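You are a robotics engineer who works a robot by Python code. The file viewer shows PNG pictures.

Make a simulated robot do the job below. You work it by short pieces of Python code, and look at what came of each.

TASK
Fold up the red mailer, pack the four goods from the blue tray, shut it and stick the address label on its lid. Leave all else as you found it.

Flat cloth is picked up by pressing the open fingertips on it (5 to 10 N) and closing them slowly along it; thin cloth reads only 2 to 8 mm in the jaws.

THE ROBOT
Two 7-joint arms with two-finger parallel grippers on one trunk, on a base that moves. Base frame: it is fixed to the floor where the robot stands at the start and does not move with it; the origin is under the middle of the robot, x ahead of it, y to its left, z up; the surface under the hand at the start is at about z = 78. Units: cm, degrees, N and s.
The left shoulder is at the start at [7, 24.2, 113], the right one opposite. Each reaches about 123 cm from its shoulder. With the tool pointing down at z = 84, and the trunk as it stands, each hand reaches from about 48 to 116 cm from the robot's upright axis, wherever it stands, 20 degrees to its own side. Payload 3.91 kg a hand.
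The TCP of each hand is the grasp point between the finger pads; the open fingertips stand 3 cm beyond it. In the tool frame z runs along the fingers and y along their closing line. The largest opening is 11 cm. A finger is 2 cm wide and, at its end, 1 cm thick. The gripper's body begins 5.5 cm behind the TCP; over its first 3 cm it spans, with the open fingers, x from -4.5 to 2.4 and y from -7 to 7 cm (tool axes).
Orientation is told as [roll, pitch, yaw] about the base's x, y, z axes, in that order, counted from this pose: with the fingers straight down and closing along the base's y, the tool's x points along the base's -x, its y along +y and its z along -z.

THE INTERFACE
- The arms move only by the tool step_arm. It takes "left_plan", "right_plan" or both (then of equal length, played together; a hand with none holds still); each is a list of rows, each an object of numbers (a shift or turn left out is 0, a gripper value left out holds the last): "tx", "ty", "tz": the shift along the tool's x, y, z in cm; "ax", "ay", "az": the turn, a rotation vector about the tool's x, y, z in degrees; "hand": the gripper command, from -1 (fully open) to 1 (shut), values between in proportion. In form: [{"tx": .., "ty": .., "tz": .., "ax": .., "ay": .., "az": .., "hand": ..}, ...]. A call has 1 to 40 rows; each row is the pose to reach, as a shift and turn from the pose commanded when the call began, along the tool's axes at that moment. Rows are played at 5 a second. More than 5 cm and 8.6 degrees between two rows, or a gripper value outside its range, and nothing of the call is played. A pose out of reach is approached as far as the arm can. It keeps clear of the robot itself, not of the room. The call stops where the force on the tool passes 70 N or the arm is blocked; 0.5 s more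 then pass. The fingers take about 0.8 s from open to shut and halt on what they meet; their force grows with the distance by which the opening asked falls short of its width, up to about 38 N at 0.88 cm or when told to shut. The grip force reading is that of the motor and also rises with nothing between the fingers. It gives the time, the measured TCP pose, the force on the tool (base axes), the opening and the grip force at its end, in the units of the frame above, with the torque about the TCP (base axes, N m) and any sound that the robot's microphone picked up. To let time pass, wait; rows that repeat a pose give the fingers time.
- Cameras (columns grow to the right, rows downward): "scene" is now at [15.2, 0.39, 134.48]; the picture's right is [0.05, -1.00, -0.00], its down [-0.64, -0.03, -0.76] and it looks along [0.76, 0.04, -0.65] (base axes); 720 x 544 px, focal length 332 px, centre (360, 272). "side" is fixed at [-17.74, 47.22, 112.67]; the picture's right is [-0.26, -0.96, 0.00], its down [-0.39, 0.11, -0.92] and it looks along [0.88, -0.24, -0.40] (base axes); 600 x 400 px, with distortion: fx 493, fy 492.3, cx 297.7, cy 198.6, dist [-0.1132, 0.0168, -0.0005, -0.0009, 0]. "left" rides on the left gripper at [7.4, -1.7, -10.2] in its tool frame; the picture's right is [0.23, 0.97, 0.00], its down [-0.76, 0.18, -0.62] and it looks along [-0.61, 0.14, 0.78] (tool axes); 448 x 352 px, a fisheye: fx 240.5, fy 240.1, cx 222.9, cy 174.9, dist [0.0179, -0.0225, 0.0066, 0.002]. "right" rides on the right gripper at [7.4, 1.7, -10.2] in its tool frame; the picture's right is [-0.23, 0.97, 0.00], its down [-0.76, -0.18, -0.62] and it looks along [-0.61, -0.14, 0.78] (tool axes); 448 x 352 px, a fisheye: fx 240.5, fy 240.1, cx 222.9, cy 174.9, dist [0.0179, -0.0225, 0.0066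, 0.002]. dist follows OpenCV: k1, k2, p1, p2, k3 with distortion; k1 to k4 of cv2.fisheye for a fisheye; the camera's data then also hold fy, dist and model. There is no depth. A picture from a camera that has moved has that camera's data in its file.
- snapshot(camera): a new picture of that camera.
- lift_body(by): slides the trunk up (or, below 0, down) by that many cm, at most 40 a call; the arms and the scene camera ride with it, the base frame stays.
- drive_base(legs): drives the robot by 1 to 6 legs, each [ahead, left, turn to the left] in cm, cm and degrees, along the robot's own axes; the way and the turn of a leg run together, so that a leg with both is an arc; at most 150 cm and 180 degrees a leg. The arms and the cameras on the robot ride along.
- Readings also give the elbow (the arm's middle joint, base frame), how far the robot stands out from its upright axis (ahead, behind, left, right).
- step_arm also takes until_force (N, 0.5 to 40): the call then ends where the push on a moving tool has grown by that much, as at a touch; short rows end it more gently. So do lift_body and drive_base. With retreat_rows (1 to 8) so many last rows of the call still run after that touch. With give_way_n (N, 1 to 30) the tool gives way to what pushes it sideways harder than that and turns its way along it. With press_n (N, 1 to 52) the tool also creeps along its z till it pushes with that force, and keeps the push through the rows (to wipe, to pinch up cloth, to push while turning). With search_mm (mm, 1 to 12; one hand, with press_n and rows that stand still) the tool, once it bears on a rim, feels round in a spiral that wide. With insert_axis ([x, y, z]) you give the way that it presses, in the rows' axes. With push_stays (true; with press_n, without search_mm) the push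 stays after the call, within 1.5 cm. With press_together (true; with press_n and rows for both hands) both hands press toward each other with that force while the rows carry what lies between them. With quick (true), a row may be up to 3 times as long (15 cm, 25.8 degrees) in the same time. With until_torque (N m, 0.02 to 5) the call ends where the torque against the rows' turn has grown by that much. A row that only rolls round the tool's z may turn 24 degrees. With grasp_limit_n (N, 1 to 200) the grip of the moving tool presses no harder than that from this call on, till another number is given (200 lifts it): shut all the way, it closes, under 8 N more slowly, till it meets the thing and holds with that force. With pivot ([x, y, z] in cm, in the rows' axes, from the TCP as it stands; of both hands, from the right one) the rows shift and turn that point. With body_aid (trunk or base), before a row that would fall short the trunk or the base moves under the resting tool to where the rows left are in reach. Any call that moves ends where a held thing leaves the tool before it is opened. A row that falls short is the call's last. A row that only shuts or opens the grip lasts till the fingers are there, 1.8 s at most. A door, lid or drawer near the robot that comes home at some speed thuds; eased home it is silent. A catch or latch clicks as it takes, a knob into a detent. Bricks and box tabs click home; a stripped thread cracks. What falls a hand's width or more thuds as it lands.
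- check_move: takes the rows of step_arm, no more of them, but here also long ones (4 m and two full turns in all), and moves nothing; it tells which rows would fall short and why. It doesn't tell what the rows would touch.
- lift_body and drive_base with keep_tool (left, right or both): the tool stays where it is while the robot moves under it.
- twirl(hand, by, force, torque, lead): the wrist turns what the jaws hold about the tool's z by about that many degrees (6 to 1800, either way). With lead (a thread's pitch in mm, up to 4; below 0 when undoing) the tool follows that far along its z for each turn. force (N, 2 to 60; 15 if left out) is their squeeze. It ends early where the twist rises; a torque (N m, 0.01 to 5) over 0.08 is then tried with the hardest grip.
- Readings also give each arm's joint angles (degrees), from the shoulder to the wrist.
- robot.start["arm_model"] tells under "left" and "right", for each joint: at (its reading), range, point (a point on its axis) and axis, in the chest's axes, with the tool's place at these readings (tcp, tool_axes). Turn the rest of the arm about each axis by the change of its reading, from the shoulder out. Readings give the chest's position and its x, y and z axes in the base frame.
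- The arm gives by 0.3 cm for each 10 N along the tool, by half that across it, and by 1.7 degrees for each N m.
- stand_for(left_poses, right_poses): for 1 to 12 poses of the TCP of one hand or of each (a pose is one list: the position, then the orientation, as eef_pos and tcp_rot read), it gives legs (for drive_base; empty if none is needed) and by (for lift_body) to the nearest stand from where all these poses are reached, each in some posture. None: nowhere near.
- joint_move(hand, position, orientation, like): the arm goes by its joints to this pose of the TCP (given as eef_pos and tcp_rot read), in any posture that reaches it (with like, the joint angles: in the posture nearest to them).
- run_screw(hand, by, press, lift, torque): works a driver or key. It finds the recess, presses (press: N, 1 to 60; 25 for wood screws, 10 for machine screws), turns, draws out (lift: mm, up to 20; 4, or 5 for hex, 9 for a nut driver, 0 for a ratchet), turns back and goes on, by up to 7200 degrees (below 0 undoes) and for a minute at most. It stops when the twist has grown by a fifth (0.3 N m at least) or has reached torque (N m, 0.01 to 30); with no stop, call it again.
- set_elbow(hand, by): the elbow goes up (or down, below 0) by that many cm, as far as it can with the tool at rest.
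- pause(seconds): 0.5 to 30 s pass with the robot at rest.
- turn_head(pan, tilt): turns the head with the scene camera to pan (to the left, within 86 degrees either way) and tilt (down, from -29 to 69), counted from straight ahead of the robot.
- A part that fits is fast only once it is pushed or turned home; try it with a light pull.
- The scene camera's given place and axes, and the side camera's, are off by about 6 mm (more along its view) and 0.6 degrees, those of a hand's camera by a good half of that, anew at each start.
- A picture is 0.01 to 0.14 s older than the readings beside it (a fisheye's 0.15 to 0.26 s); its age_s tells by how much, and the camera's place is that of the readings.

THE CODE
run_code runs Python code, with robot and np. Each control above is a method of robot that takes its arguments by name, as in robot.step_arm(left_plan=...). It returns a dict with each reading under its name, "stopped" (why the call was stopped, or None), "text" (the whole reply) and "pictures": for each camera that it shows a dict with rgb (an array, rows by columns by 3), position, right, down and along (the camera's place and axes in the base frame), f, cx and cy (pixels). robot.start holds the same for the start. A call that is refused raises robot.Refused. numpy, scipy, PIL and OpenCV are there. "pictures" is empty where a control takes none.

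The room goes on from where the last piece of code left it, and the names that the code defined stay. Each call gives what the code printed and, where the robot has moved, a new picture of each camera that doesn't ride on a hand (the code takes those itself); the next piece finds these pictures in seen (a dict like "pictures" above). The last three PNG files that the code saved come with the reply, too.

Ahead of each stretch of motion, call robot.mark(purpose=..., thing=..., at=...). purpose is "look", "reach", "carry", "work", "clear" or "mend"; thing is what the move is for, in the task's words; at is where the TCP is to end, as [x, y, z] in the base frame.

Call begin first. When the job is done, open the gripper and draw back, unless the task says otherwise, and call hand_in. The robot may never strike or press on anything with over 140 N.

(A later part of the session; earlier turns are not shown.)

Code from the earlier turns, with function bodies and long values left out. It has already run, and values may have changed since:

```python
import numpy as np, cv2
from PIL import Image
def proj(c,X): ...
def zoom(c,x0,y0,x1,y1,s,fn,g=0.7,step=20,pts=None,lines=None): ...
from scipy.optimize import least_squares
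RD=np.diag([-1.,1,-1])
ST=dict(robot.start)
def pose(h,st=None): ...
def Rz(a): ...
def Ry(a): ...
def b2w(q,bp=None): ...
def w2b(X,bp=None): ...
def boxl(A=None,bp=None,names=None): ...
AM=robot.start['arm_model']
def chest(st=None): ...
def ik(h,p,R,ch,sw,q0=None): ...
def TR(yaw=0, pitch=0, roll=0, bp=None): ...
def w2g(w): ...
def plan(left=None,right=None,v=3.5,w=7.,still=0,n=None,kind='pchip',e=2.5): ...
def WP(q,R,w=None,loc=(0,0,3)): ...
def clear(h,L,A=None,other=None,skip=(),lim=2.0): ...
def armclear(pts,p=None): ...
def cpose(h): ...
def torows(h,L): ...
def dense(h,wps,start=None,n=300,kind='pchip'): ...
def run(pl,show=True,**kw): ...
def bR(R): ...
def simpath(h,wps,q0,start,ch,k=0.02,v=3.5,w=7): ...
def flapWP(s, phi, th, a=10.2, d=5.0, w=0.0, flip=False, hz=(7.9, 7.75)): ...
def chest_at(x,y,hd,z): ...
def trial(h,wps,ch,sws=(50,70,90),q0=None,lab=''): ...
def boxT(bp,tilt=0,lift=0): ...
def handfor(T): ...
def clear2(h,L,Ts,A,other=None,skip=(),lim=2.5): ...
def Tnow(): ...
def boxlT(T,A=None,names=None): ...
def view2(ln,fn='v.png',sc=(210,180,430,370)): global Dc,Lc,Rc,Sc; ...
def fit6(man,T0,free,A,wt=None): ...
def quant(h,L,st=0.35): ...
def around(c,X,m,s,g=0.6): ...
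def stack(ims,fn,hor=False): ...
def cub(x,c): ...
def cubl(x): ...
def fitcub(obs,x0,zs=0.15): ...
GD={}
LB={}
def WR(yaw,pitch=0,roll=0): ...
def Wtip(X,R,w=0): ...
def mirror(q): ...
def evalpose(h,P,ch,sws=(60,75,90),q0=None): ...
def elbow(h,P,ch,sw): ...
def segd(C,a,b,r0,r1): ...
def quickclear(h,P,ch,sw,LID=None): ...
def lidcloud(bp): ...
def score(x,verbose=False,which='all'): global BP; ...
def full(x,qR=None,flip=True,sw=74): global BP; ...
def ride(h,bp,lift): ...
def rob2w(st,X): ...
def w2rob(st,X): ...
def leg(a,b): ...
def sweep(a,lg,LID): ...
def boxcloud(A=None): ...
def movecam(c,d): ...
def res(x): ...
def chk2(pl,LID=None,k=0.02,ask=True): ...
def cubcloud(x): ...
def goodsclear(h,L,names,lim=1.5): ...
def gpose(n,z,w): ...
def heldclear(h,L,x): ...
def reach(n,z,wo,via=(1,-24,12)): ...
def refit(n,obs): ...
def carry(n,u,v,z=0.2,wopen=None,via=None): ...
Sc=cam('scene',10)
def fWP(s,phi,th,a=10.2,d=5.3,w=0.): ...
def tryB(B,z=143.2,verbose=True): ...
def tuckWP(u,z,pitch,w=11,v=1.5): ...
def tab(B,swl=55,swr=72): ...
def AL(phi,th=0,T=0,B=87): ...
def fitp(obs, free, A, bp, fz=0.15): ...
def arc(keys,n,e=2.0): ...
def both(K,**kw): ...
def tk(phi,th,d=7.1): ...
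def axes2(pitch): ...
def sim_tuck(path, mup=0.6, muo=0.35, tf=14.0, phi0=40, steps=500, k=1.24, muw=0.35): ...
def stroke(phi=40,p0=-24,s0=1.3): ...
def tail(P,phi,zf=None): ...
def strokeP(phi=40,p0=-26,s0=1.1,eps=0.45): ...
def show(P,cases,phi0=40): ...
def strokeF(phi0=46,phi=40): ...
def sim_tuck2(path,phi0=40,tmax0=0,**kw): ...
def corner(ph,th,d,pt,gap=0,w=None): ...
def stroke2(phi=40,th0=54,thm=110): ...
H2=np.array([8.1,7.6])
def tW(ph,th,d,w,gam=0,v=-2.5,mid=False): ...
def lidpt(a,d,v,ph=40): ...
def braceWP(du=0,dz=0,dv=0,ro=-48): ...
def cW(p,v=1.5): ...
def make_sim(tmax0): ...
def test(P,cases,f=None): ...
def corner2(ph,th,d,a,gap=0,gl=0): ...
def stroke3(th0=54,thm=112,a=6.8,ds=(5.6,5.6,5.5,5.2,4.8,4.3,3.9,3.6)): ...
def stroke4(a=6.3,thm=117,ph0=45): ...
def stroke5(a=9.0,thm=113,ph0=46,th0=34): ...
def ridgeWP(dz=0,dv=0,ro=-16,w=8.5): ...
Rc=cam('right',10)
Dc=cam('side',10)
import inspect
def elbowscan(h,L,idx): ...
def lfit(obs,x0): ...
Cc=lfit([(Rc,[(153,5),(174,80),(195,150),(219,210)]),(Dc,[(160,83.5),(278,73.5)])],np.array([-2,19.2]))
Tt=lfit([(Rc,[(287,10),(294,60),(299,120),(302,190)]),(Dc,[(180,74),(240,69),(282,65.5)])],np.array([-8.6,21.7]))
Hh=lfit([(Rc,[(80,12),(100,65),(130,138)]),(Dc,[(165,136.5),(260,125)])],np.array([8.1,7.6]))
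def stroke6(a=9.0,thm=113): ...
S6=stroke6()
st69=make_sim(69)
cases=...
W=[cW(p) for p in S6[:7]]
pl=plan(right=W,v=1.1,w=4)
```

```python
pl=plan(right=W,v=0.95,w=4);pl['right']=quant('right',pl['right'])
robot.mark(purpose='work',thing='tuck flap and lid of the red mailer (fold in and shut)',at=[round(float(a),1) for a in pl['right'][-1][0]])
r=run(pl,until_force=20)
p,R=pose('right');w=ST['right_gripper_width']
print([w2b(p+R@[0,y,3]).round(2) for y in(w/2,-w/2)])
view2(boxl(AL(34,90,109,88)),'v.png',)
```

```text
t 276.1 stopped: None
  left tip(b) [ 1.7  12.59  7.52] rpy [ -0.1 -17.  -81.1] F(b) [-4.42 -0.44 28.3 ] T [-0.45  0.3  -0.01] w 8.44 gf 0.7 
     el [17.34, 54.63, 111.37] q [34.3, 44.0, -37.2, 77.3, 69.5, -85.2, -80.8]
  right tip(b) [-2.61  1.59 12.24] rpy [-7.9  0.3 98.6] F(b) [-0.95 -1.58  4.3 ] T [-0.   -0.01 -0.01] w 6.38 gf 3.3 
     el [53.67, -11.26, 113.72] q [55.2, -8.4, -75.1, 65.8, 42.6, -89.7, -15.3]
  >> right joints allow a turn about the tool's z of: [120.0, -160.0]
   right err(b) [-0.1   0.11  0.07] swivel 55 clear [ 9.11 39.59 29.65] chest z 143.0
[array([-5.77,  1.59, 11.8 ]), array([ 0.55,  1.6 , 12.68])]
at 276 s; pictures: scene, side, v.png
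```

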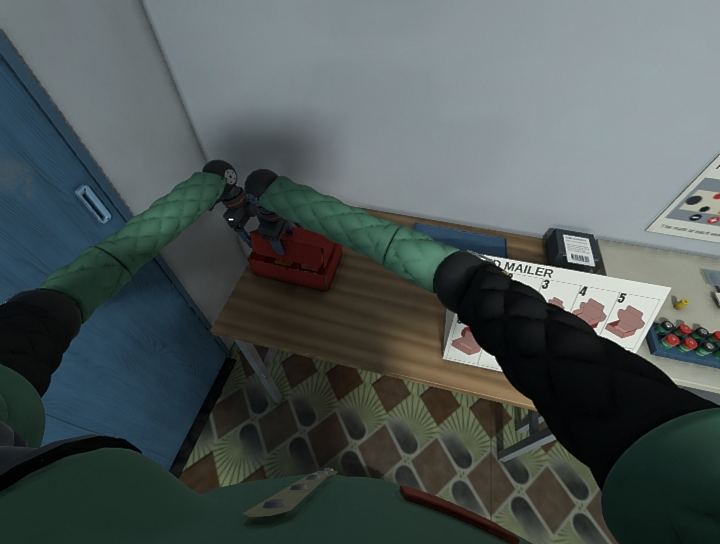

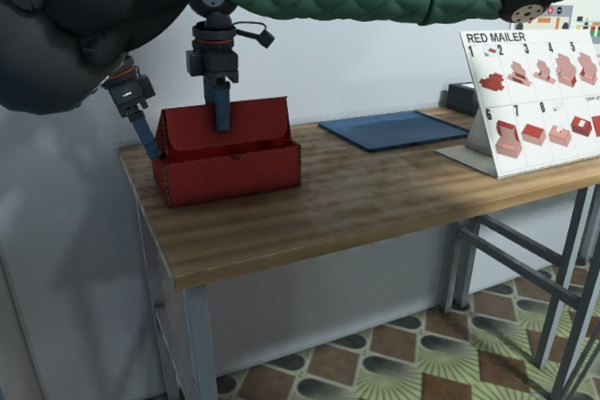

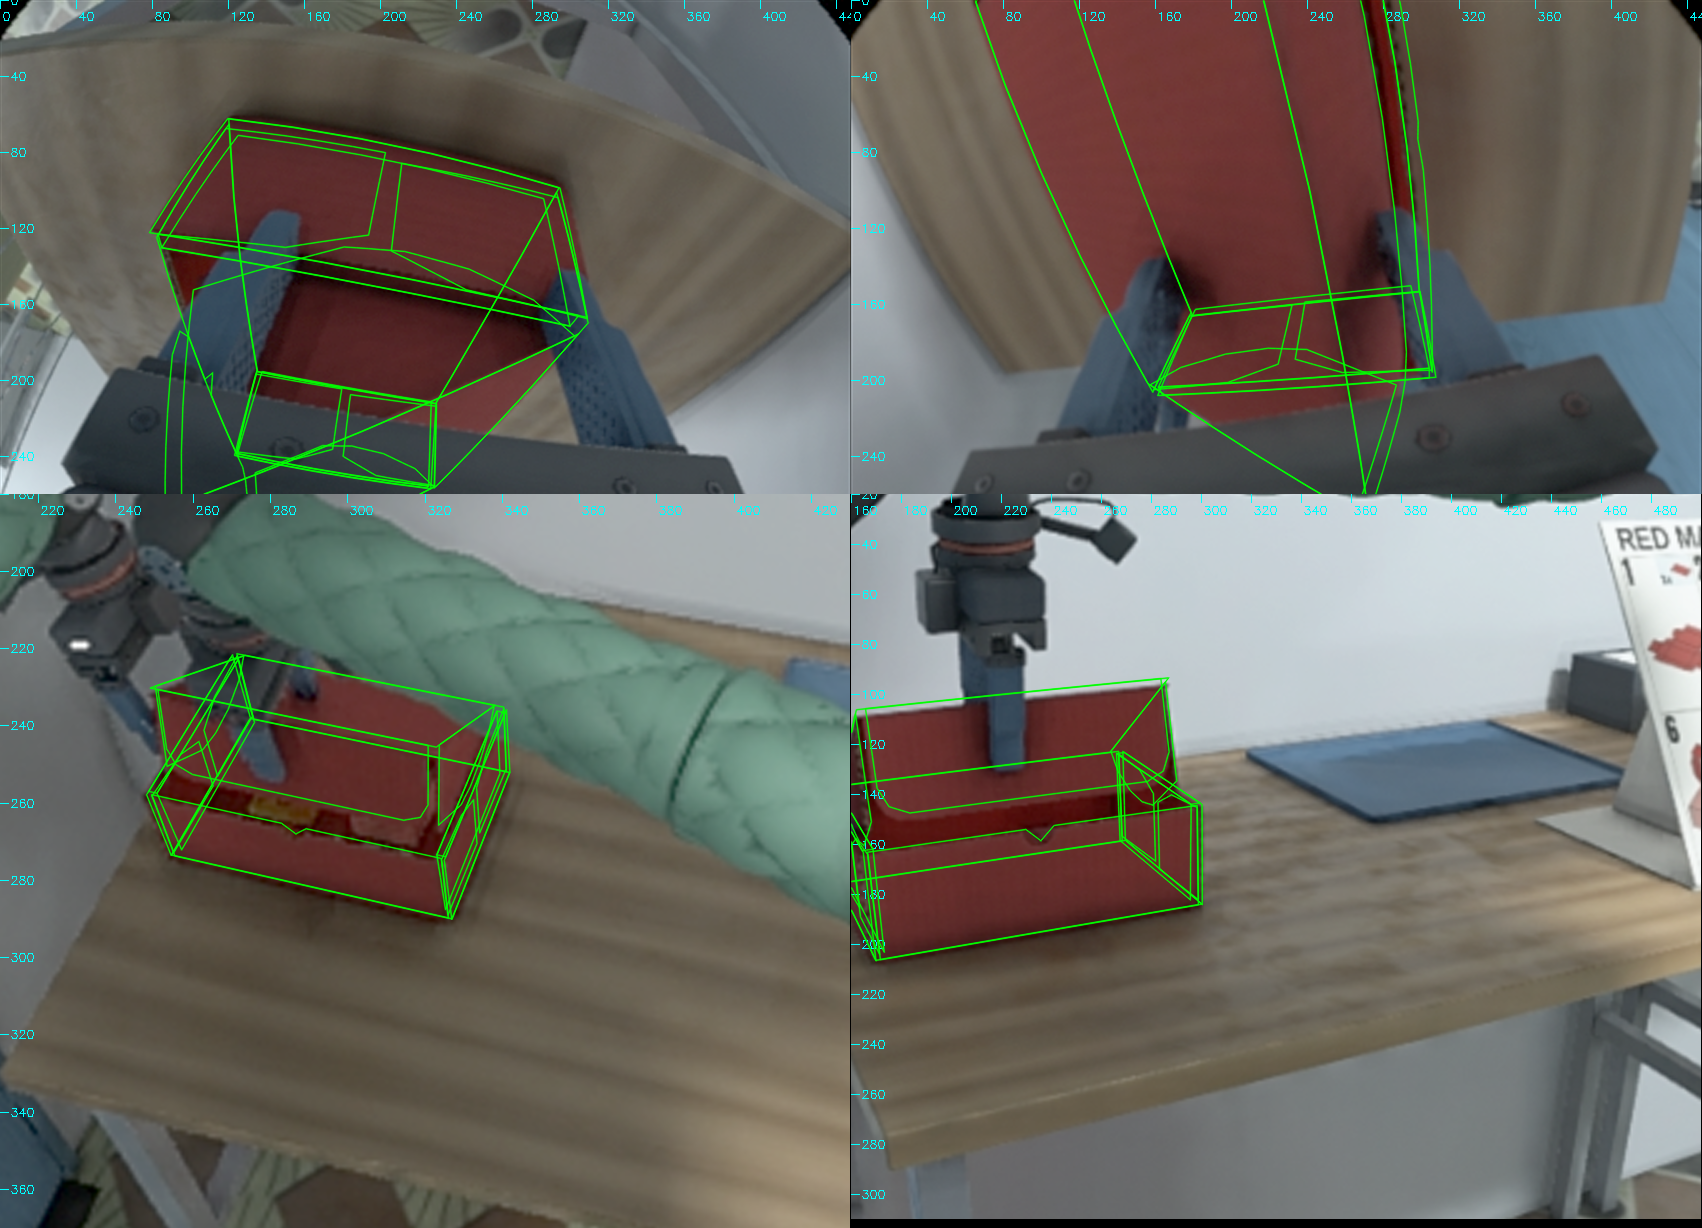

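```python
a=zoom(Rc,220,0,330,130,6,None,0.6,step=10);b=zoom(Dc,150,80,320,200,6,None,0.6,step=10)
Image.fromarray(stack([a,b]) if False else np.hstack([a[:720],b[:720]])).save('v.png')
```

```text
at 276 s; pictures: v.png
```

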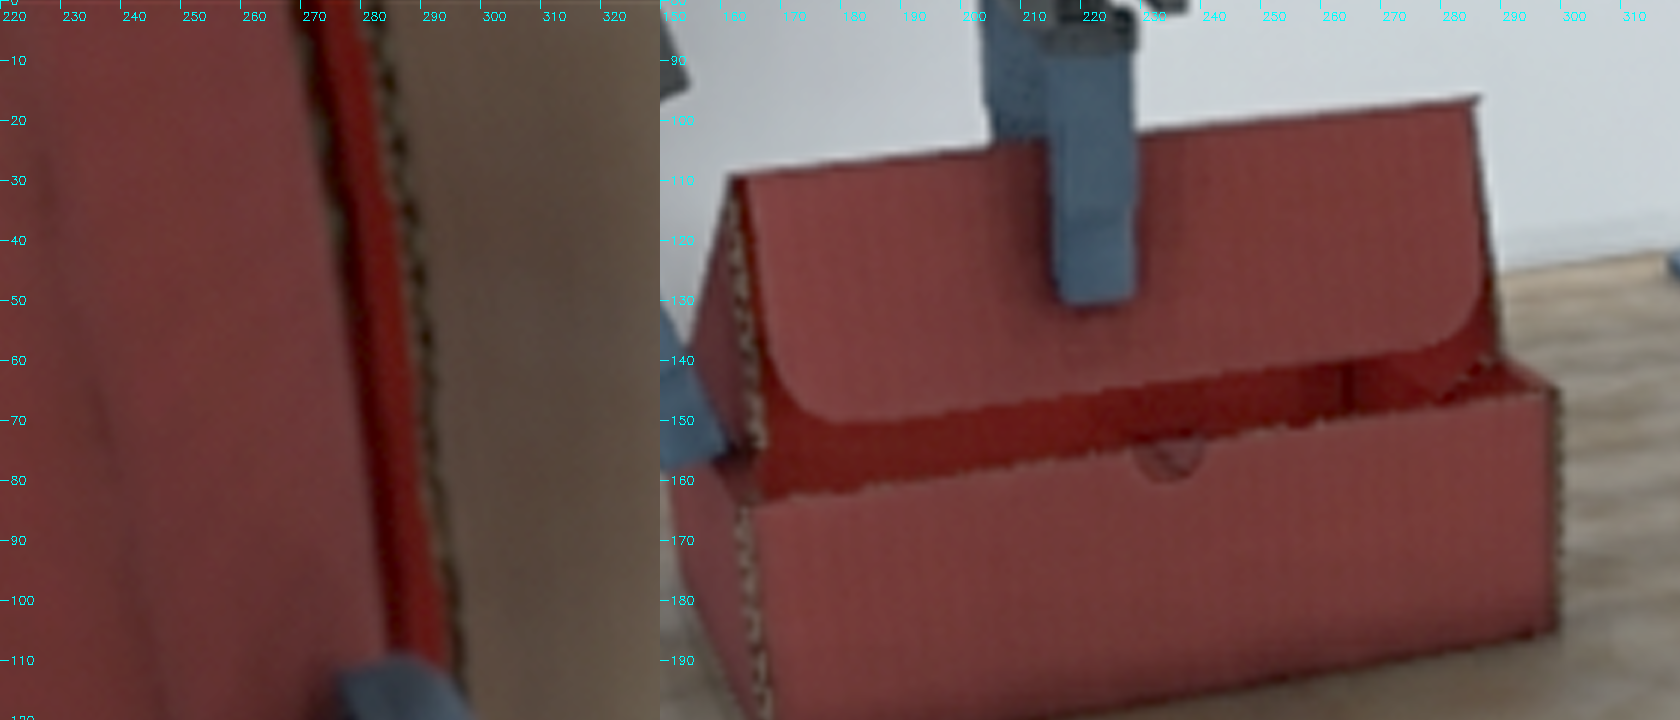

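```python
Tt=lfit([(Rc,[(269,5),(275,40),(280,70),(284.5,105)]),(Dc,[(185,150),(230,144.5),(272,139)])],np.array([-6.3,9.]))
Ft=lfit([(Rc,[(283,5),(288,40),(292,70),(295.5,105)]),(Dc,[(175,162.7),(215,156.8),(280,147)])],np.array([-7.9,7.6]))
Cc=lfit([(Rc,[(227,30),(238,70),(246,115)]),(Dc,[(170,108.8),(240,101.5),(280,97.2)])],np.array([-4.7,16.]))
print(GD)
```

```text
[-6.38  8.91] [ 0.4 -0.2 -0.  -0.2 -0.5  0.2  0.3]
[-7.31  7.4 ] [ 0.9 -0.1 -0.3 -0.6  0.3  0.1 -0.4]
[-4.56 15.75] [-0.5  1.1 -0.5 -0.   0.1 -0.1]
{'yellow': array([ 88.8 ,  -0.11, -12.2 ,   7.99,   5.68,   0.95,  78.36]), 'white': array([ 95.62, -12.23, -18.96,   7.52,   5.68,   2.96,  78.36]), 'green': array([ 86.  , -11.03, -65.01,   6.97,   4.18,   1.28,  78.36]), 'orange': array([ 85.51, -19.87,  39.35,   5.55,   3.4 ,   1.51,  78.36])}
at 276 s; pictures: none, as the robot has not moved
```

```python
def rW(ph,pitch,w,a=9.0,v=1.5):
    nl=np.array([np.sin(np.radians(ph)),np.cos(np.radians(ph))]);r_=H2+a*np.array([-nl[1],nl[0]])+nl*0.12
    return WP((r_[0],v,r_[1]),TR(90,pitch,0),w,(0,-w/2,3))
W=[cW(S6[7]),cW(S6[8]),rW(17,11,7.7),rW(10,5,8.3),rW(3,1,8.3),rW(-4,0,8.3)]
pl=plan(right=W,v=0.8,w=4);pl['right']=quant('right',pl['right'])
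chk2(pl,boxcloud(AL(10,90,100,88)))
for x in pl['right']: print(w2b(x[0]+x[1]@[0,x[2]/2,3]).round(2),w2b(x[0]+x[1]@[0,-x[2]/2,3]).round(2),round(x[2],2))
clear('right',pl['right'],AL(0,90,90,88),skip=('T','lid'),lim=4)
```

```text
{'right': 12} every row is in reach
   right arm card/leftwall/backwall/box [ 9.2 39.5 29.4 14.5] q [ 50. -11. -70.  59.  42. -90. -22.] sw 47.0
[-5.78  1.58 11.66] [ 0.48  1.58 12.57] 6.33
[-5.9   1.54 11.21] [ 0.35  1.55 12.25] 6.33
[-6.07  1.5  10.46] [ 0.13  1.5  11.73] 6.33
[-6.18  1.5   9.68] [-0.04  1.5  11.23] 6.33
[-6.41  1.5   9.  ] [-0.32  1.5  10.75] 6.33
[-7.6   1.5   8.89] [-0.45  1.5  10.5 ] 7.33
[-8.6   1.5   8.78] [-0.4   1.5  10.08] 8.3
[-8.99  1.5   8.59] [-0.72  1.5   9.37] 8.3
[-9.15  1.5   8.26] [-0.86  1.5   8.53] 8.3
[-9.19  1.5   7.64] [-0.89  1.5   7.7 ] 8.3
[-9.19  1.5   7.23] [-0.89  1.5   7.24] 8.3
[-9.19  1.5   7.09] [-0.89  1.5   7.09] 8.3
right 12 near: {('f+', 'F'): (1.14, 4)}
at 276 s; pictures: scene, side
```

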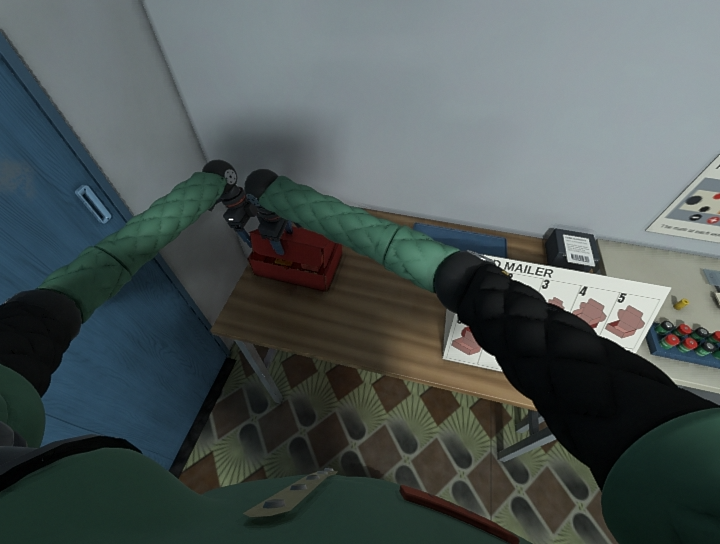

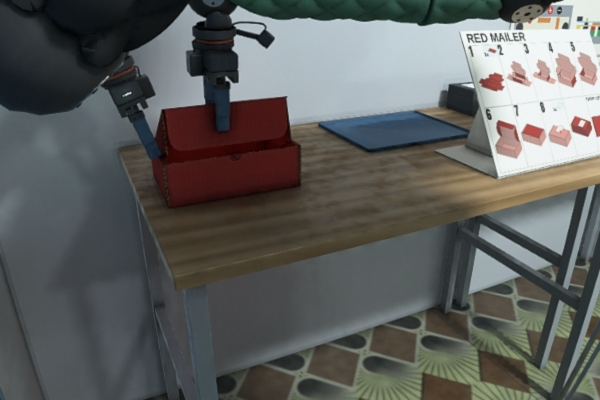

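```python
robot.mark(purpose='work',thing='lid of the red mailer (press it shut)',at=[round(float(a),1) for a in pl['right'][-1][0]])
r=run(pl,until_force=14)
p,R=pose('right');w=ST['right_gripper_width']
print([w2b(p+R@[0,y,3]).round(2) for y in(w/2,-w/2)])
view2(boxl(AL(0,90,90,88)),'v.png',)
```

```text
t 279.1 stopped: None
  left tip(b) [ 1.79 12.59  7.5 ] rpy [  0.  -16.9 -81.1] F(b) [-2.82  0.73 26.6 ] T [-0.39  0.3   0.  ] w 8.44 gf 0.1 
     el [17.34, 54.63, 111.37] q [34.4, 43.9, -37.3, 77.3, 69.4, -85.1, -80.9]
  right tip(b) [-4.9   1.34  7.55] rpy [-0.5 -0.4 98.6] F(b) [ 1.22  0.02 11.  ] T [-0.04 -0.46  0.  ] w 8.33 gf 0.4 
     el [52.12, -10.88, 111.58] q [52.4, -9.3, -74.5, 61.5, 46.9, -88.2, -18.2]
  >> right joints allow a turn about the tool's z of: [120.0, -160.0]
   right err(b) [ 0.11 -0.18  0.46] swivel 53 clear [ 9.74 39.82 30.59] chest z 143.01
[array([-9.07,  1.34,  7.51]), array([-0.74,  1.34,  7.59])]
at 279 s; pictures: scene, side, v.png
```

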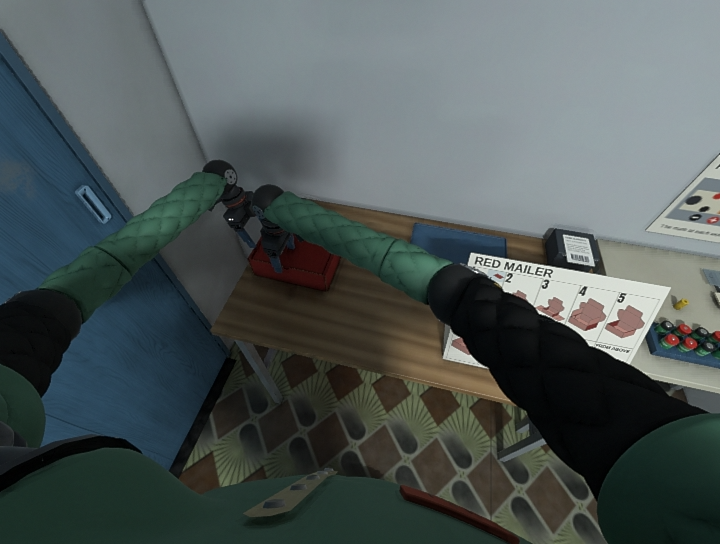

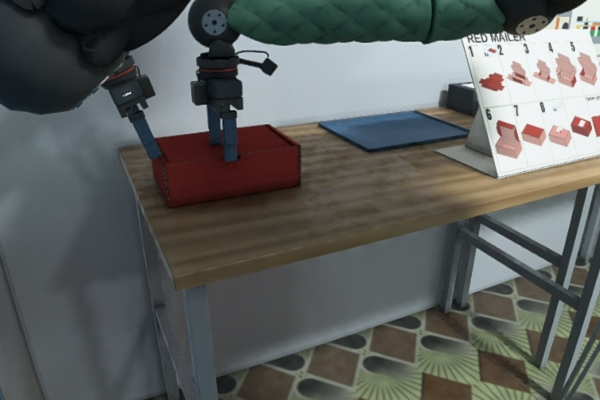

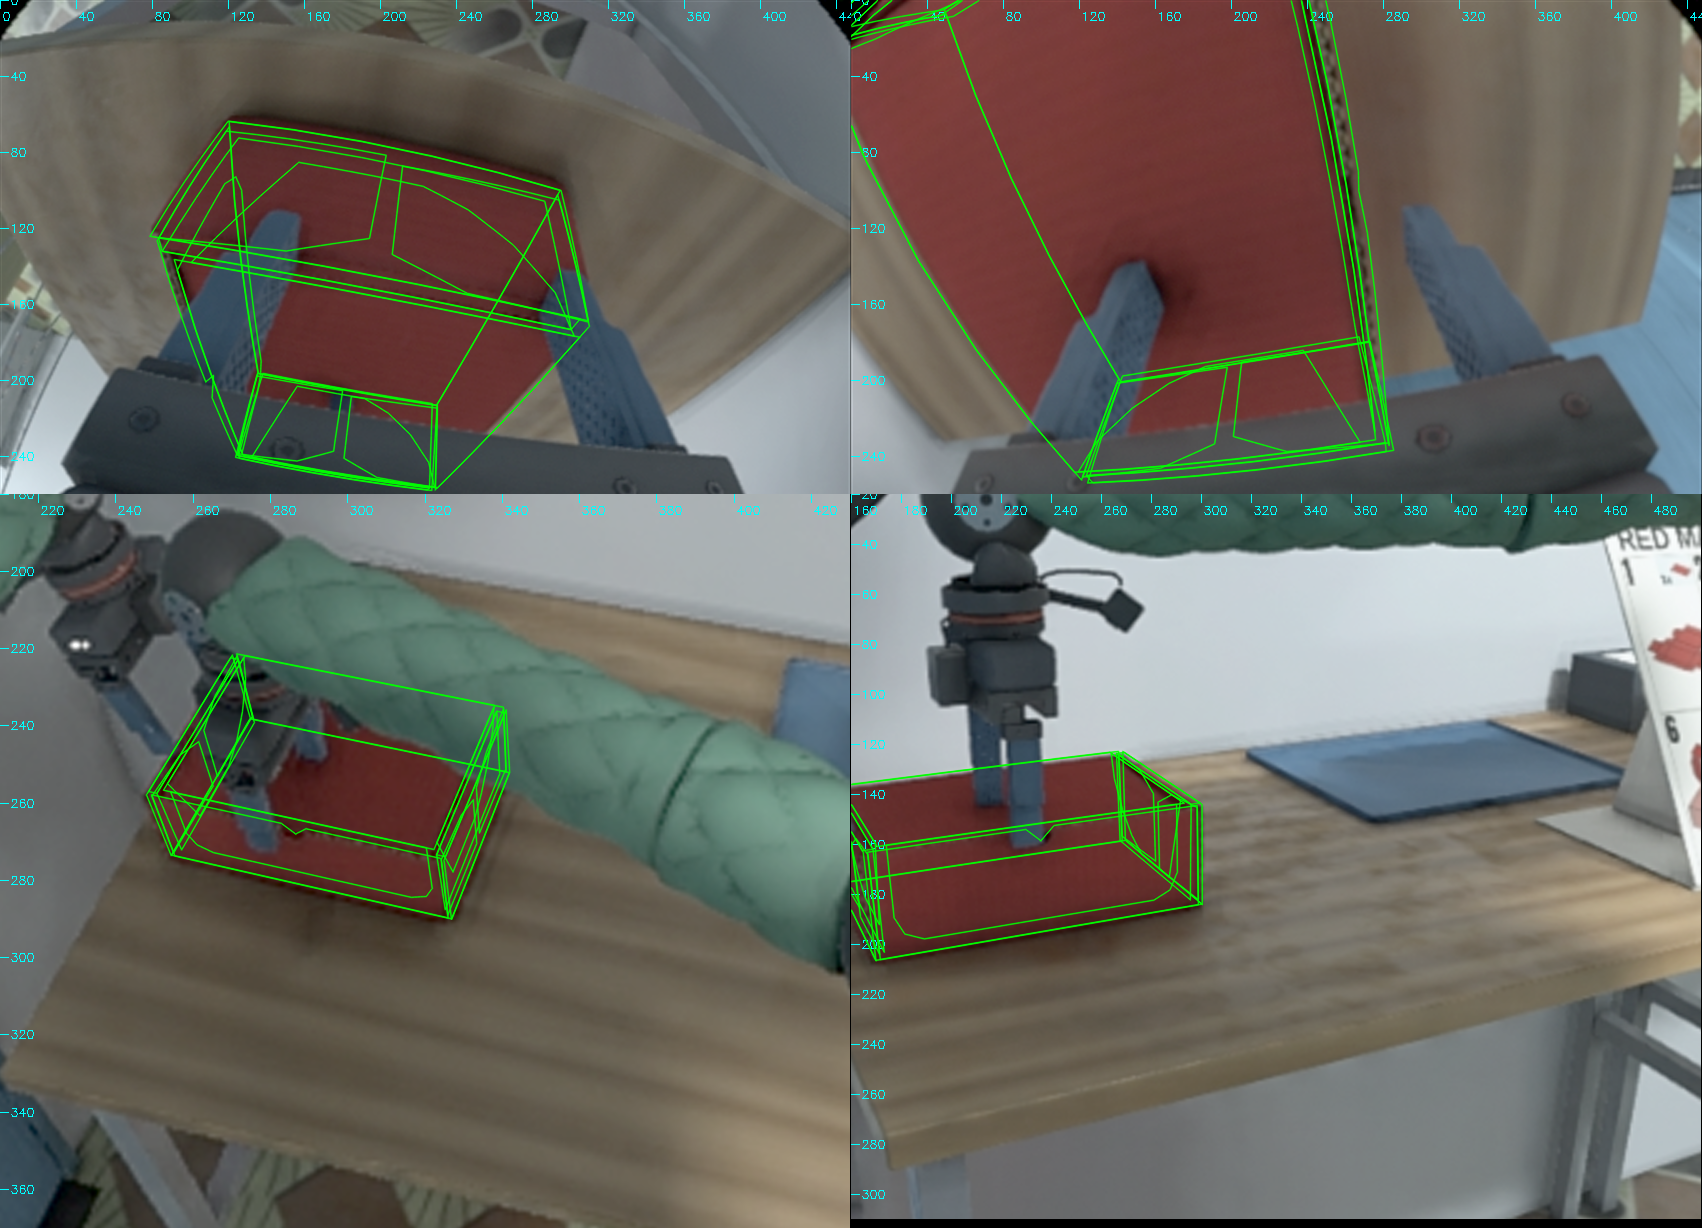

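```python
a=zoom(Dc,140,100,320,220,5,None,0.6,step=10);b=zoom(Sc,530,210,620,280,600/70,None,0.8,step=10)
Image.fromarray(np.hstack([a[:598],b[:598]])).save('v.png')
print(LB)
import os,glob
print(sorted(glob.glob('*.png'),key=os.path.getmtime))
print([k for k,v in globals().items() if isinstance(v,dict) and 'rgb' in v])
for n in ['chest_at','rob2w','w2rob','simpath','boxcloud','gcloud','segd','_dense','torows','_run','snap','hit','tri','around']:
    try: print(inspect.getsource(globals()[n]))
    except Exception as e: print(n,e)
```

```text
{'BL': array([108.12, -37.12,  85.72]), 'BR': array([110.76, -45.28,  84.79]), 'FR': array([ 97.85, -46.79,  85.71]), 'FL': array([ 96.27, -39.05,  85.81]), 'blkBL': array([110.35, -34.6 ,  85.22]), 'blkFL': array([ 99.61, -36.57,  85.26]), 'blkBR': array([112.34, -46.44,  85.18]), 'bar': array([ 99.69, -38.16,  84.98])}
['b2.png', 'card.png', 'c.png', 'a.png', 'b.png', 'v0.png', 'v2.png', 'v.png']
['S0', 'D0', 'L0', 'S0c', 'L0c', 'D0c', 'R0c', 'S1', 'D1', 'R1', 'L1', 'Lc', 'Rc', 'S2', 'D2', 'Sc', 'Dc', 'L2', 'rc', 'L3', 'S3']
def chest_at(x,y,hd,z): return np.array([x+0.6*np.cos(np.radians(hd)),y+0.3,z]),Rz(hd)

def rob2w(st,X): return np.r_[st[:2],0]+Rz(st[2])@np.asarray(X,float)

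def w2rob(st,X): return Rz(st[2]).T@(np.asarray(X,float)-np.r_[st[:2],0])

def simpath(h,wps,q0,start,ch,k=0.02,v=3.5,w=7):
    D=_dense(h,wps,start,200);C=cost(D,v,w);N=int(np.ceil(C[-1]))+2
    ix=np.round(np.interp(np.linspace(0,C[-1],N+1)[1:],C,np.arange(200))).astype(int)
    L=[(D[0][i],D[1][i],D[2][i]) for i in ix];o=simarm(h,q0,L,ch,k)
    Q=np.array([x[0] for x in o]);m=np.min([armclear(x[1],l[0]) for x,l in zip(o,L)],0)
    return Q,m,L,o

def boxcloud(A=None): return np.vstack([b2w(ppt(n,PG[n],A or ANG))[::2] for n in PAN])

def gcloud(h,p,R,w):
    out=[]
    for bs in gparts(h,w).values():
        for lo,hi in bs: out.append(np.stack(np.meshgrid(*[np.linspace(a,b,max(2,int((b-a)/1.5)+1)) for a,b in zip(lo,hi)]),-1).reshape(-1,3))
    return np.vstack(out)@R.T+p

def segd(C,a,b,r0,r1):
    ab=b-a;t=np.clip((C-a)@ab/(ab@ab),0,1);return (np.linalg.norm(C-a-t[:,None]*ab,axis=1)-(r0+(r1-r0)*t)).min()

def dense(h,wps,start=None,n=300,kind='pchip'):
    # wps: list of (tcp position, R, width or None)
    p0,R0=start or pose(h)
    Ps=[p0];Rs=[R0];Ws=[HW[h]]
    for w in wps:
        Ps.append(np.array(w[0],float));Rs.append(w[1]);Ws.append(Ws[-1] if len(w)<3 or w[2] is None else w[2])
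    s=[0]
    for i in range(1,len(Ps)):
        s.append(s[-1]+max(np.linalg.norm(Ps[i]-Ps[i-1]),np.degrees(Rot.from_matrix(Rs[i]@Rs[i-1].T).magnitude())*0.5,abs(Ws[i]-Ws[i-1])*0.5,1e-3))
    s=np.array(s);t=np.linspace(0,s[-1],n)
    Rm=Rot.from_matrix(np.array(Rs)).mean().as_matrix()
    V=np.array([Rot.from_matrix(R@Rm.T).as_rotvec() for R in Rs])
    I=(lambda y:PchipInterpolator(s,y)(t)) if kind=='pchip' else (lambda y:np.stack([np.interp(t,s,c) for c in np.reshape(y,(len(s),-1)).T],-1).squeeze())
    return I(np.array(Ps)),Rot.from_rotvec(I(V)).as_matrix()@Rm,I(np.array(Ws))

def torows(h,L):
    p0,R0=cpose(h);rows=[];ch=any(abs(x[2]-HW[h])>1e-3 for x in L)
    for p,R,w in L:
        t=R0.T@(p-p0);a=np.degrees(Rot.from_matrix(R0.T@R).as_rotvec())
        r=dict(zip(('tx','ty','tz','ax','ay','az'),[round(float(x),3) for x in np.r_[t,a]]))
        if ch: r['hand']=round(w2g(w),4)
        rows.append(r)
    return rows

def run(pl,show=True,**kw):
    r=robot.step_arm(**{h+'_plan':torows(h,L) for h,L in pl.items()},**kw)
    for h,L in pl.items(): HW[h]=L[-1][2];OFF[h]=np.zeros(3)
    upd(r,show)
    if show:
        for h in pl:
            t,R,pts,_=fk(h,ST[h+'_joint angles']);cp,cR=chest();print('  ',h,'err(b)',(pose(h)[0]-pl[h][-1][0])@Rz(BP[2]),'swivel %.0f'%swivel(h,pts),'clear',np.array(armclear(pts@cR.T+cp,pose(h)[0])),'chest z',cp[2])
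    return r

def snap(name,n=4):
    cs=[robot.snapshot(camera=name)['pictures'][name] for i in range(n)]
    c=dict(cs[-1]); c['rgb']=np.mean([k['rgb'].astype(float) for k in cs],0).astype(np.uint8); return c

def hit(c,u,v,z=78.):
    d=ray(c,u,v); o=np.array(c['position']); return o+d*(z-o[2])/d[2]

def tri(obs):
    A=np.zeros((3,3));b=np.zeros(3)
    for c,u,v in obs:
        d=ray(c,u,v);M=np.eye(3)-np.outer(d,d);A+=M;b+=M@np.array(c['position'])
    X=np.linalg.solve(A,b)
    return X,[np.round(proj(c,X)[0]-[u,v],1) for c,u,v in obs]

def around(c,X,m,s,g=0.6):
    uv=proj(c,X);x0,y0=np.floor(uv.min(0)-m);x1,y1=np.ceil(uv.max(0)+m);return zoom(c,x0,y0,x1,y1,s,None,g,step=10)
at 279 s; pictures: v.png
```

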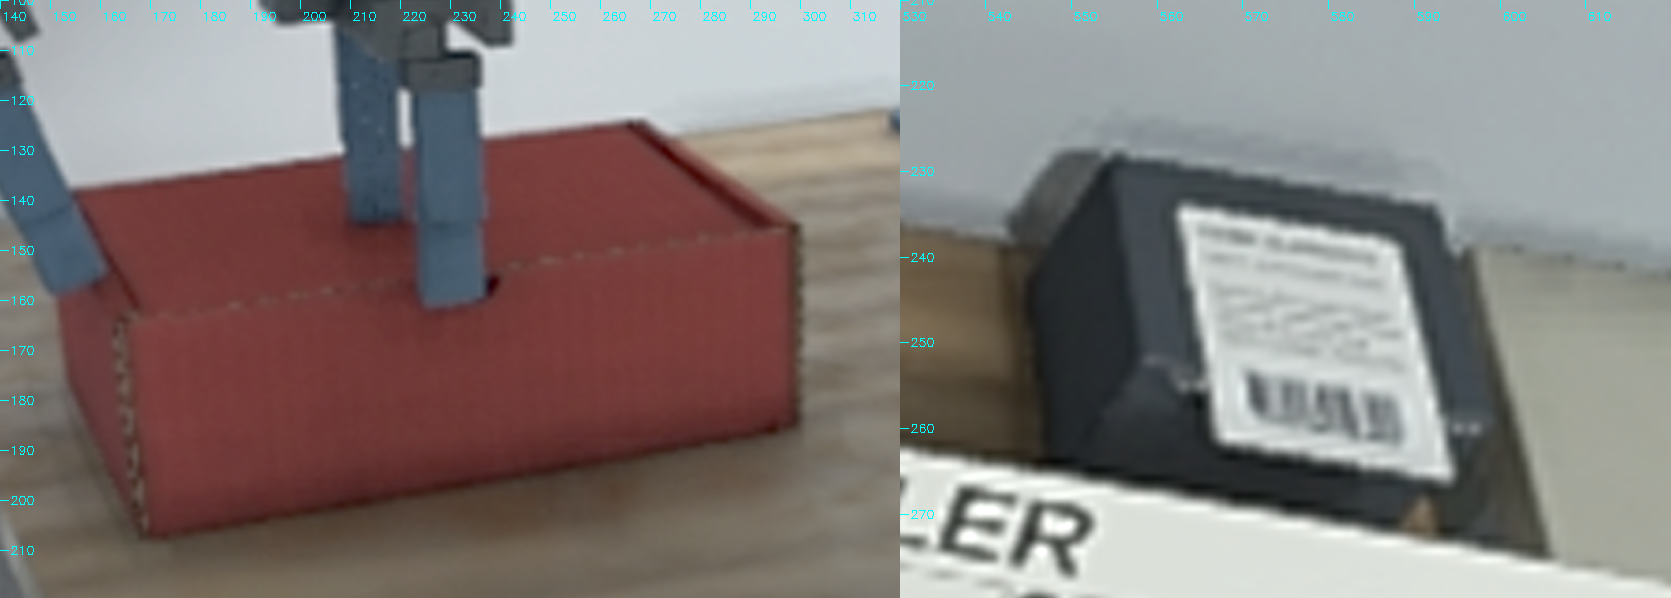

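```python
ims=[]
for nm in ['S0','S1','S2','S3']:
    c=globals()[nm];ims.append(around(c,np.array([[55.6,-13.3,78],[63.5,-55.1,78],[70.2,-10.5,104.4],[78.4,-52.3,104]]),4,3.2,0.9));print(nm,ims[-1].shape,c['position'])
Image.fromarray(stack(ims) if False else max(ims,key=lambda x:x.size)).save('v.png')
```

```text
S0 (563, 694, 3) [ 15.2    0.39 134.48]
S1 (425, 678, 3) [  6.71  -5.24 162.22]
S2 (521, 588, 3) [ 25.95 -17.57 162.37]
S3 (518, 582, 3) [ 25.24 -17.03 162.43]
at 279 s; pictures: v.png
```

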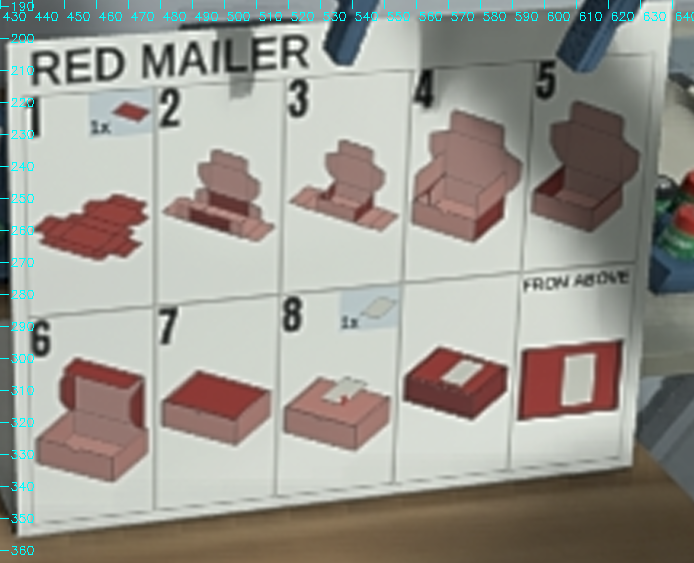

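View card.png

```text
The path card.png is not an absolute path, it should start with `/`. Maybe you meant /card.png?
```

```python
ims=[]
for nm in ['Sc','S1','S2','S0']:
    c=globals()[nm];X=np.array([[60,-35,78],[115,-35,90],[120,-95,78],[60,-95,78],[60,-95,90]]);uv=proj(c,X);x0,y0=np.maximum(np.floor(uv.min(0)-5),0);x1,y1=np.minimum(np.ceil(uv.max(0)+5),[720,544])
    G=[(np.array([[x,y,78] for y in np.arange(-50,-101,-10)]),(255,255,0)) for x in(70,80,90,100,110)]+[(np.array([[x,y,78] for x in np.arange(70,111,10)]),(255,255,0)) for y in(-50,-60,-70,-80,-90,-100)]
    ims.append(zoom(c,x0,y0,x1,y1,3.5,None,0.8,lines=G));print(nm,x0,y0,x1,y1)
stack([stack(ims[:2],None,True),stack(ims[2:],None,True)],'v.png');
```

```text
Sc 523.0 203.0 720.0 490.0
S1 517.0 178.0 720.0 417.0
S2 361.0 183.0 638.0 360.0
S0 485.0 173.0 720.0 363.0
at 279 s; pictures: v.png
```

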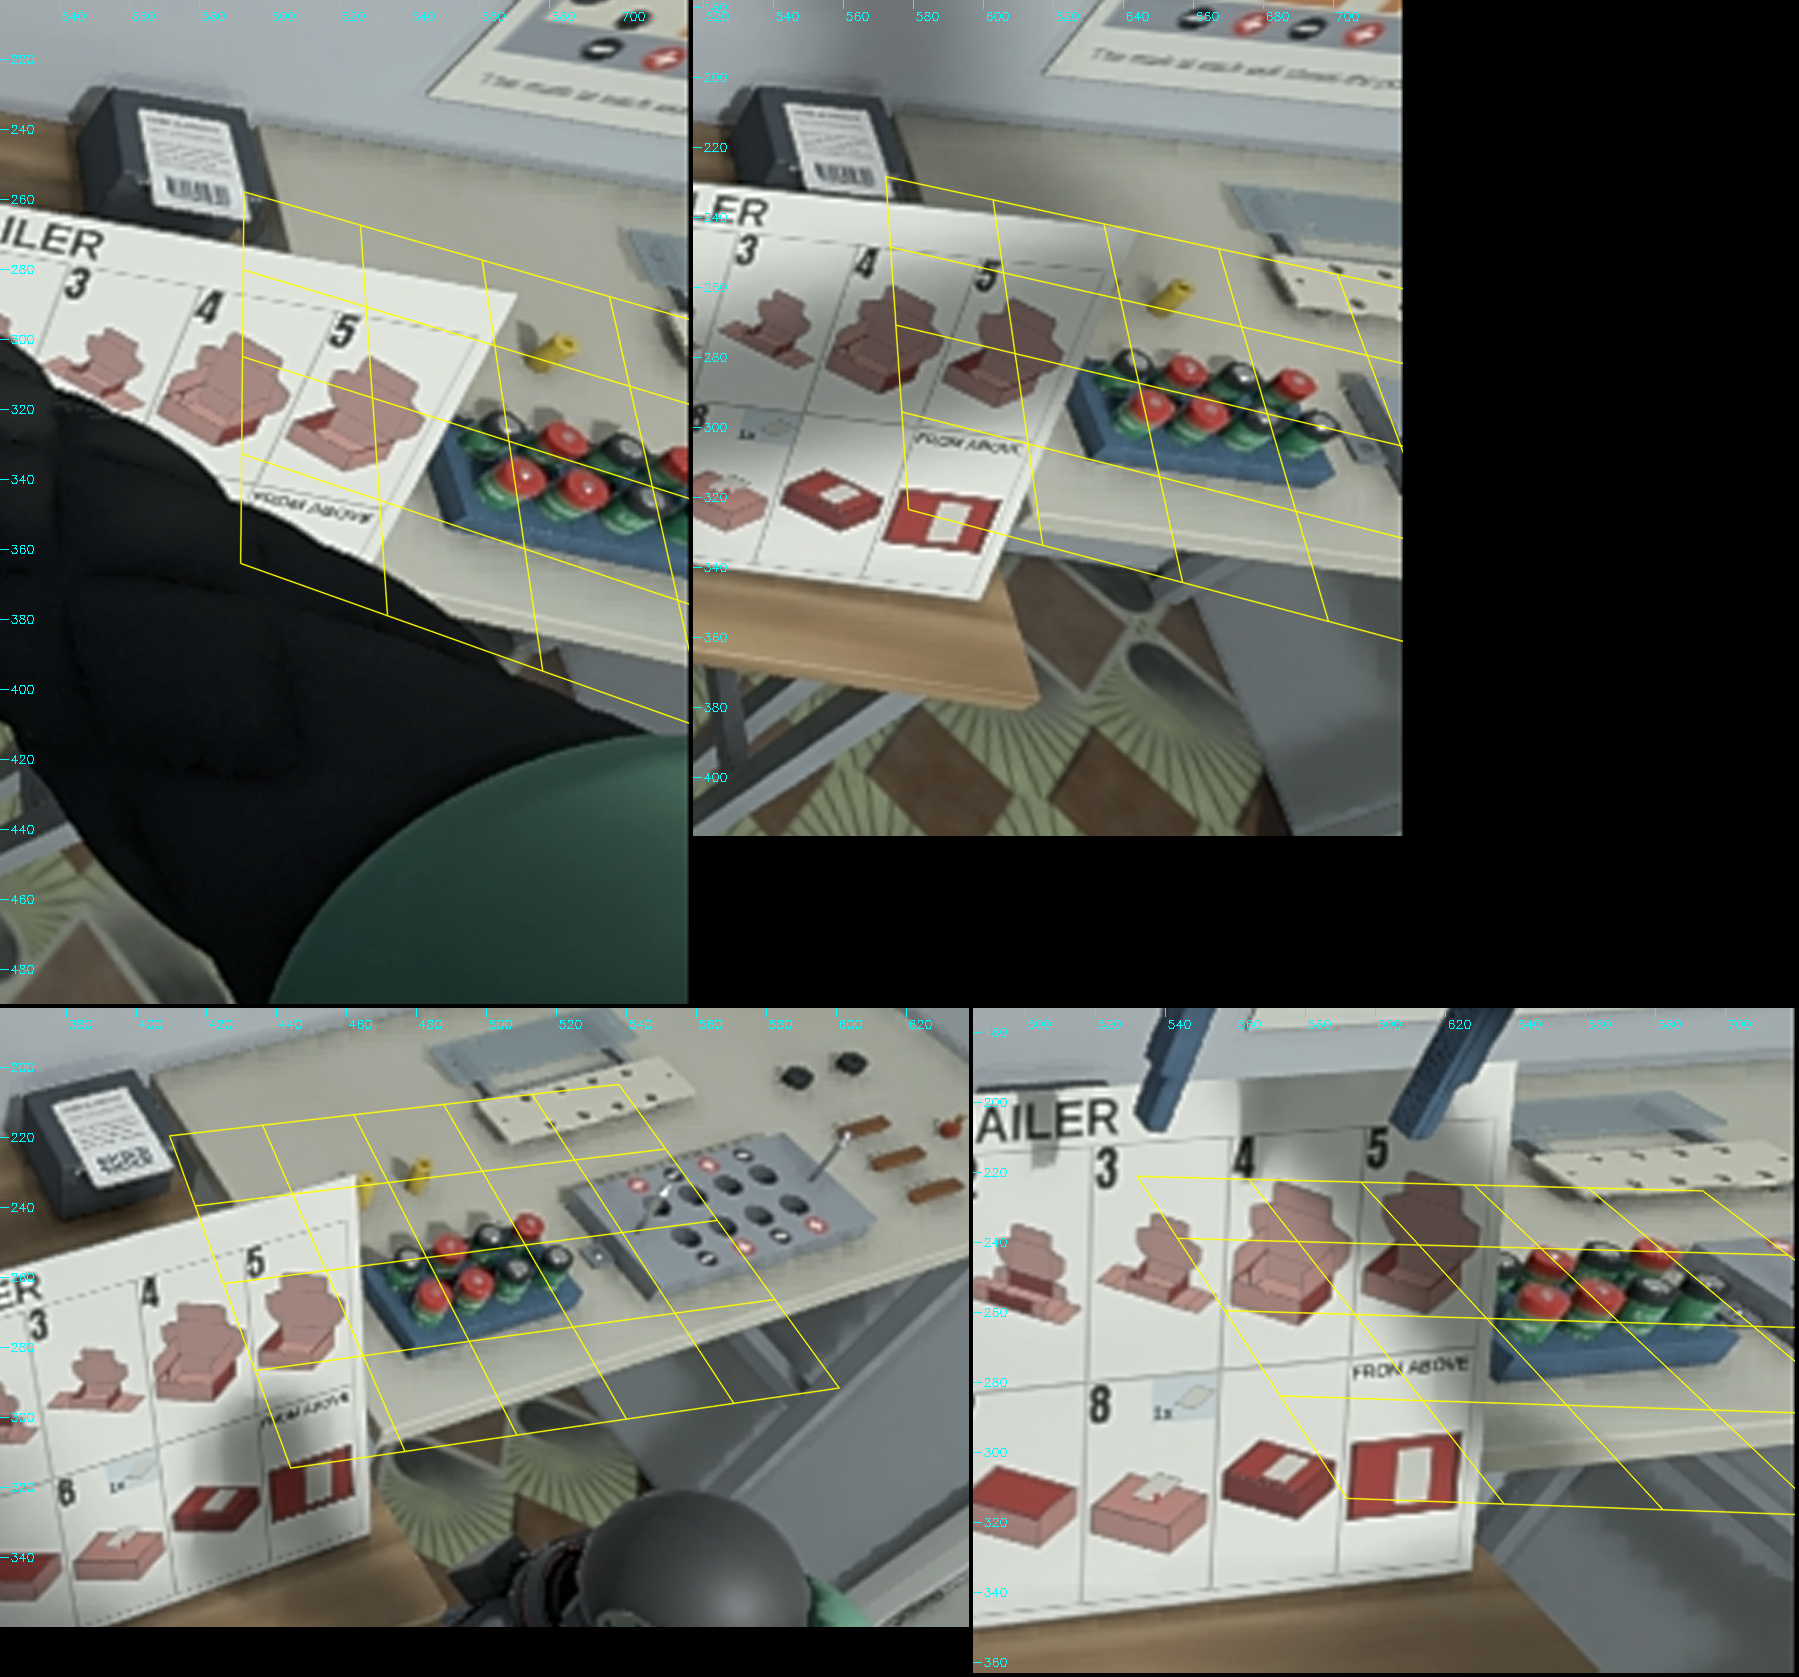

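```python
print(r['text'])
print(AM['right']['range'])
ch=chest();print(ch[0])
tipL=np.array([98.3,-42.7,85.0])
for yaw in(10,190):
  for pit in(0,-12):
    R_=Rz(10)@Ry(-pit)@Rz(yaw-10)@RD;p_=tipL-R_@[0,0,3];q0=np.array(ST['right_joint angles'],float)
    for sw in(60,90,110,130,150):
        q,e,P,s=ik('right',p_,R_,ch,sw,q0);q0=q
        print(yaw,pit,sw,'err %.2f'%e,q.round(),'el',P[3].round(),'clr',np.round(armclear(P,p_),1))
```

```text
clock: 279.1
left_eef_pos: [68.55, 51.48, 88.62]
left_tcp_rot: [0.0, -16.9, -81.1]
left_contact_force: [-2.9, 0.3, 26.6]
left_still pressing with: 28
left_torque: [-0.43, 0.24, 0.0]
left_gripper_width: 8.44
left_grip_force: 0.1
left_joint angles: [34.4, 43.9, -37.3, 77.3, 69.4, -85.1, -80.9]
left_elbow: [17.34, 54.63, 111.37]
right_eef_pos: [63.73, 38.47, 88.8]
right_tcp_rot: [-0.5, -0.4, 98.6]
right_contact_force: [1.2, 0.2, 11.0]
right_torque: [0.03, -0.46, 0.0]
right_gripper_width: 8.33
right_grip_force: 0.4
right_joint angles: [52.4, -9.3, -74.5, 61.5, 46.9, -88.2, -18.2]
right_elbow: [52.12, -10.88, 111.58]
right joints allow a turn about the tool's z of: [120.0, -160.0]
trunk travel left (down, up): [-87.5, 6.5]
robot x, y, heading: [1.47, -11.56, 14.4]
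stands out: [87.2, 27.0, 70.1, 31.6]
chest position: [1.83, -11.08, 143.01]
chest axes: [[0.9678, 0.2518, -0.0059], [-0.2518, 0.9678, -0.0034], [0.0049, 0.0048, 1.0]]
head pan, tilt: [9.0, 51.9]
[[-66.0, 170.0], [-23.0, 147.0], [-147.0, 147.0], [2.0, 144.0], [-164.0, 164.0], [-115.0, 115.0], [-172.0, 172.0]]
[  1.83 -11.08 143.01]
10 0 60 err 0.00 [ 41.  41. -39.  63.  53. -85.  12.] el [ 51. -58. 113.] clr [ 0.3 95.7 10.5]
10 0 90 err 0.00 [ 59.  49. -78.  63.  77. -71.  19.] el [ 55. -62. 124.] clr [ 5.1 95.7 10.5]
10 0 110 err 0.00 [  74.   49. -107.   63.   94.  -60.   20.] el [ 59. -61. 132.] clr [ 8.2 95.7 10.5]
10 0 130 err 0.00 [  87.   44. -133.   63.  112.  -49.   17.] el [ 62. -57. 138.] clr [10.8 95.7 10.5]
10 0 150 err 0.00 [  92.   39. -147.   63.  126.  -44.   12.] el [ 64. -53. 142.] clr [12.1 95.7 10.5]
10 -12 60 err 0.00 [ 47.  37. -43.  52.  56. -94.   8.] el [ 55. -54. 115.] clr [ 1.4 95.7  6.8]
10 -12 90 err 0.00 [ 62.  43. -80.  52.  82. -82.  12.] el [ 58. -57. 124.] clr [ 6.  95.7  6.9]
10 -12 110 err 0.00 [  73.   43. -106.   52.  100.  -73.   12.] el [ 61. -56. 130.] clr [ 9.2 95.7  6.9]
10 -12 130 err 0.00 [  83.   39. -130.   52.  119.  -64.    9.] el [ 64. -53. 136.] clr [11.8 95.7  6.8]
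10 -12 150 err 0.00 [  88.   34. -147.   52.  135.  -59.    4.] el [ 65. -49. 139.] clr [13.4 95.7  6.8]
190 0 60 err 0.00 [  41.   41.  -39.   63.   53.  -85. -168.] el [ 51. -58. 113.] clr [ 0.3 95.7 10.5]
190 0 90 err 0.00 [  59.   49.  -78.   63.   77.  -71. -161.] el [ 55. -62. 124.] clr [ 5.1 95.7 10.5]
190 0 110 err 0.00 [  74.   49. -107.   63.   94.  -60. -160.] el [ 59. -61. 132.] clr [ 8.2 95.7 10.5]
190 0 130 err 0.00 [  87.   44. -133.   63.  112.  -49. -163.] el [ 62. -57. 138.] clr [10.8 95.7 10.5]
190 0 150 err 0.00 [  92.   39. -147.   63.  126.  -44. -168.] el [ 64. -53. 142.] clr [12.1 95.7 10.5]
190 -12 60 err 0.01 [  48.   38.  -44.   52.   57.  -94. -172.] el [ 55. -54. 115.] clr [ 1.5 95.7  6.9]
190 -12 90 err 0.00 [  62.   43.  -80.   52.   82.  -82. -168.] el [ 58. -57. 124.] clr [ 6.  95.7  6.9]
190 -12 110 err 0.00 [  73.   43. -106.   52.  100.  -73. -168.] el [ 61. -56. 130.] clr [ 9.2 95.7  6.9]
190 -12 130 err 0.00 [  83.   39. -130.   52.  119.  -64. -171.] el [ 64. -53. 136.] clr [11.8 95.7  6.9]
190 -12 150 err 0.07 [  85.   38. -135.   52.  124.  -63. -172.] el [ 64. -52. 137.] clr [12.3 95.7  6.9]
at 279 s; pictures: none, as the robot has not moved
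```

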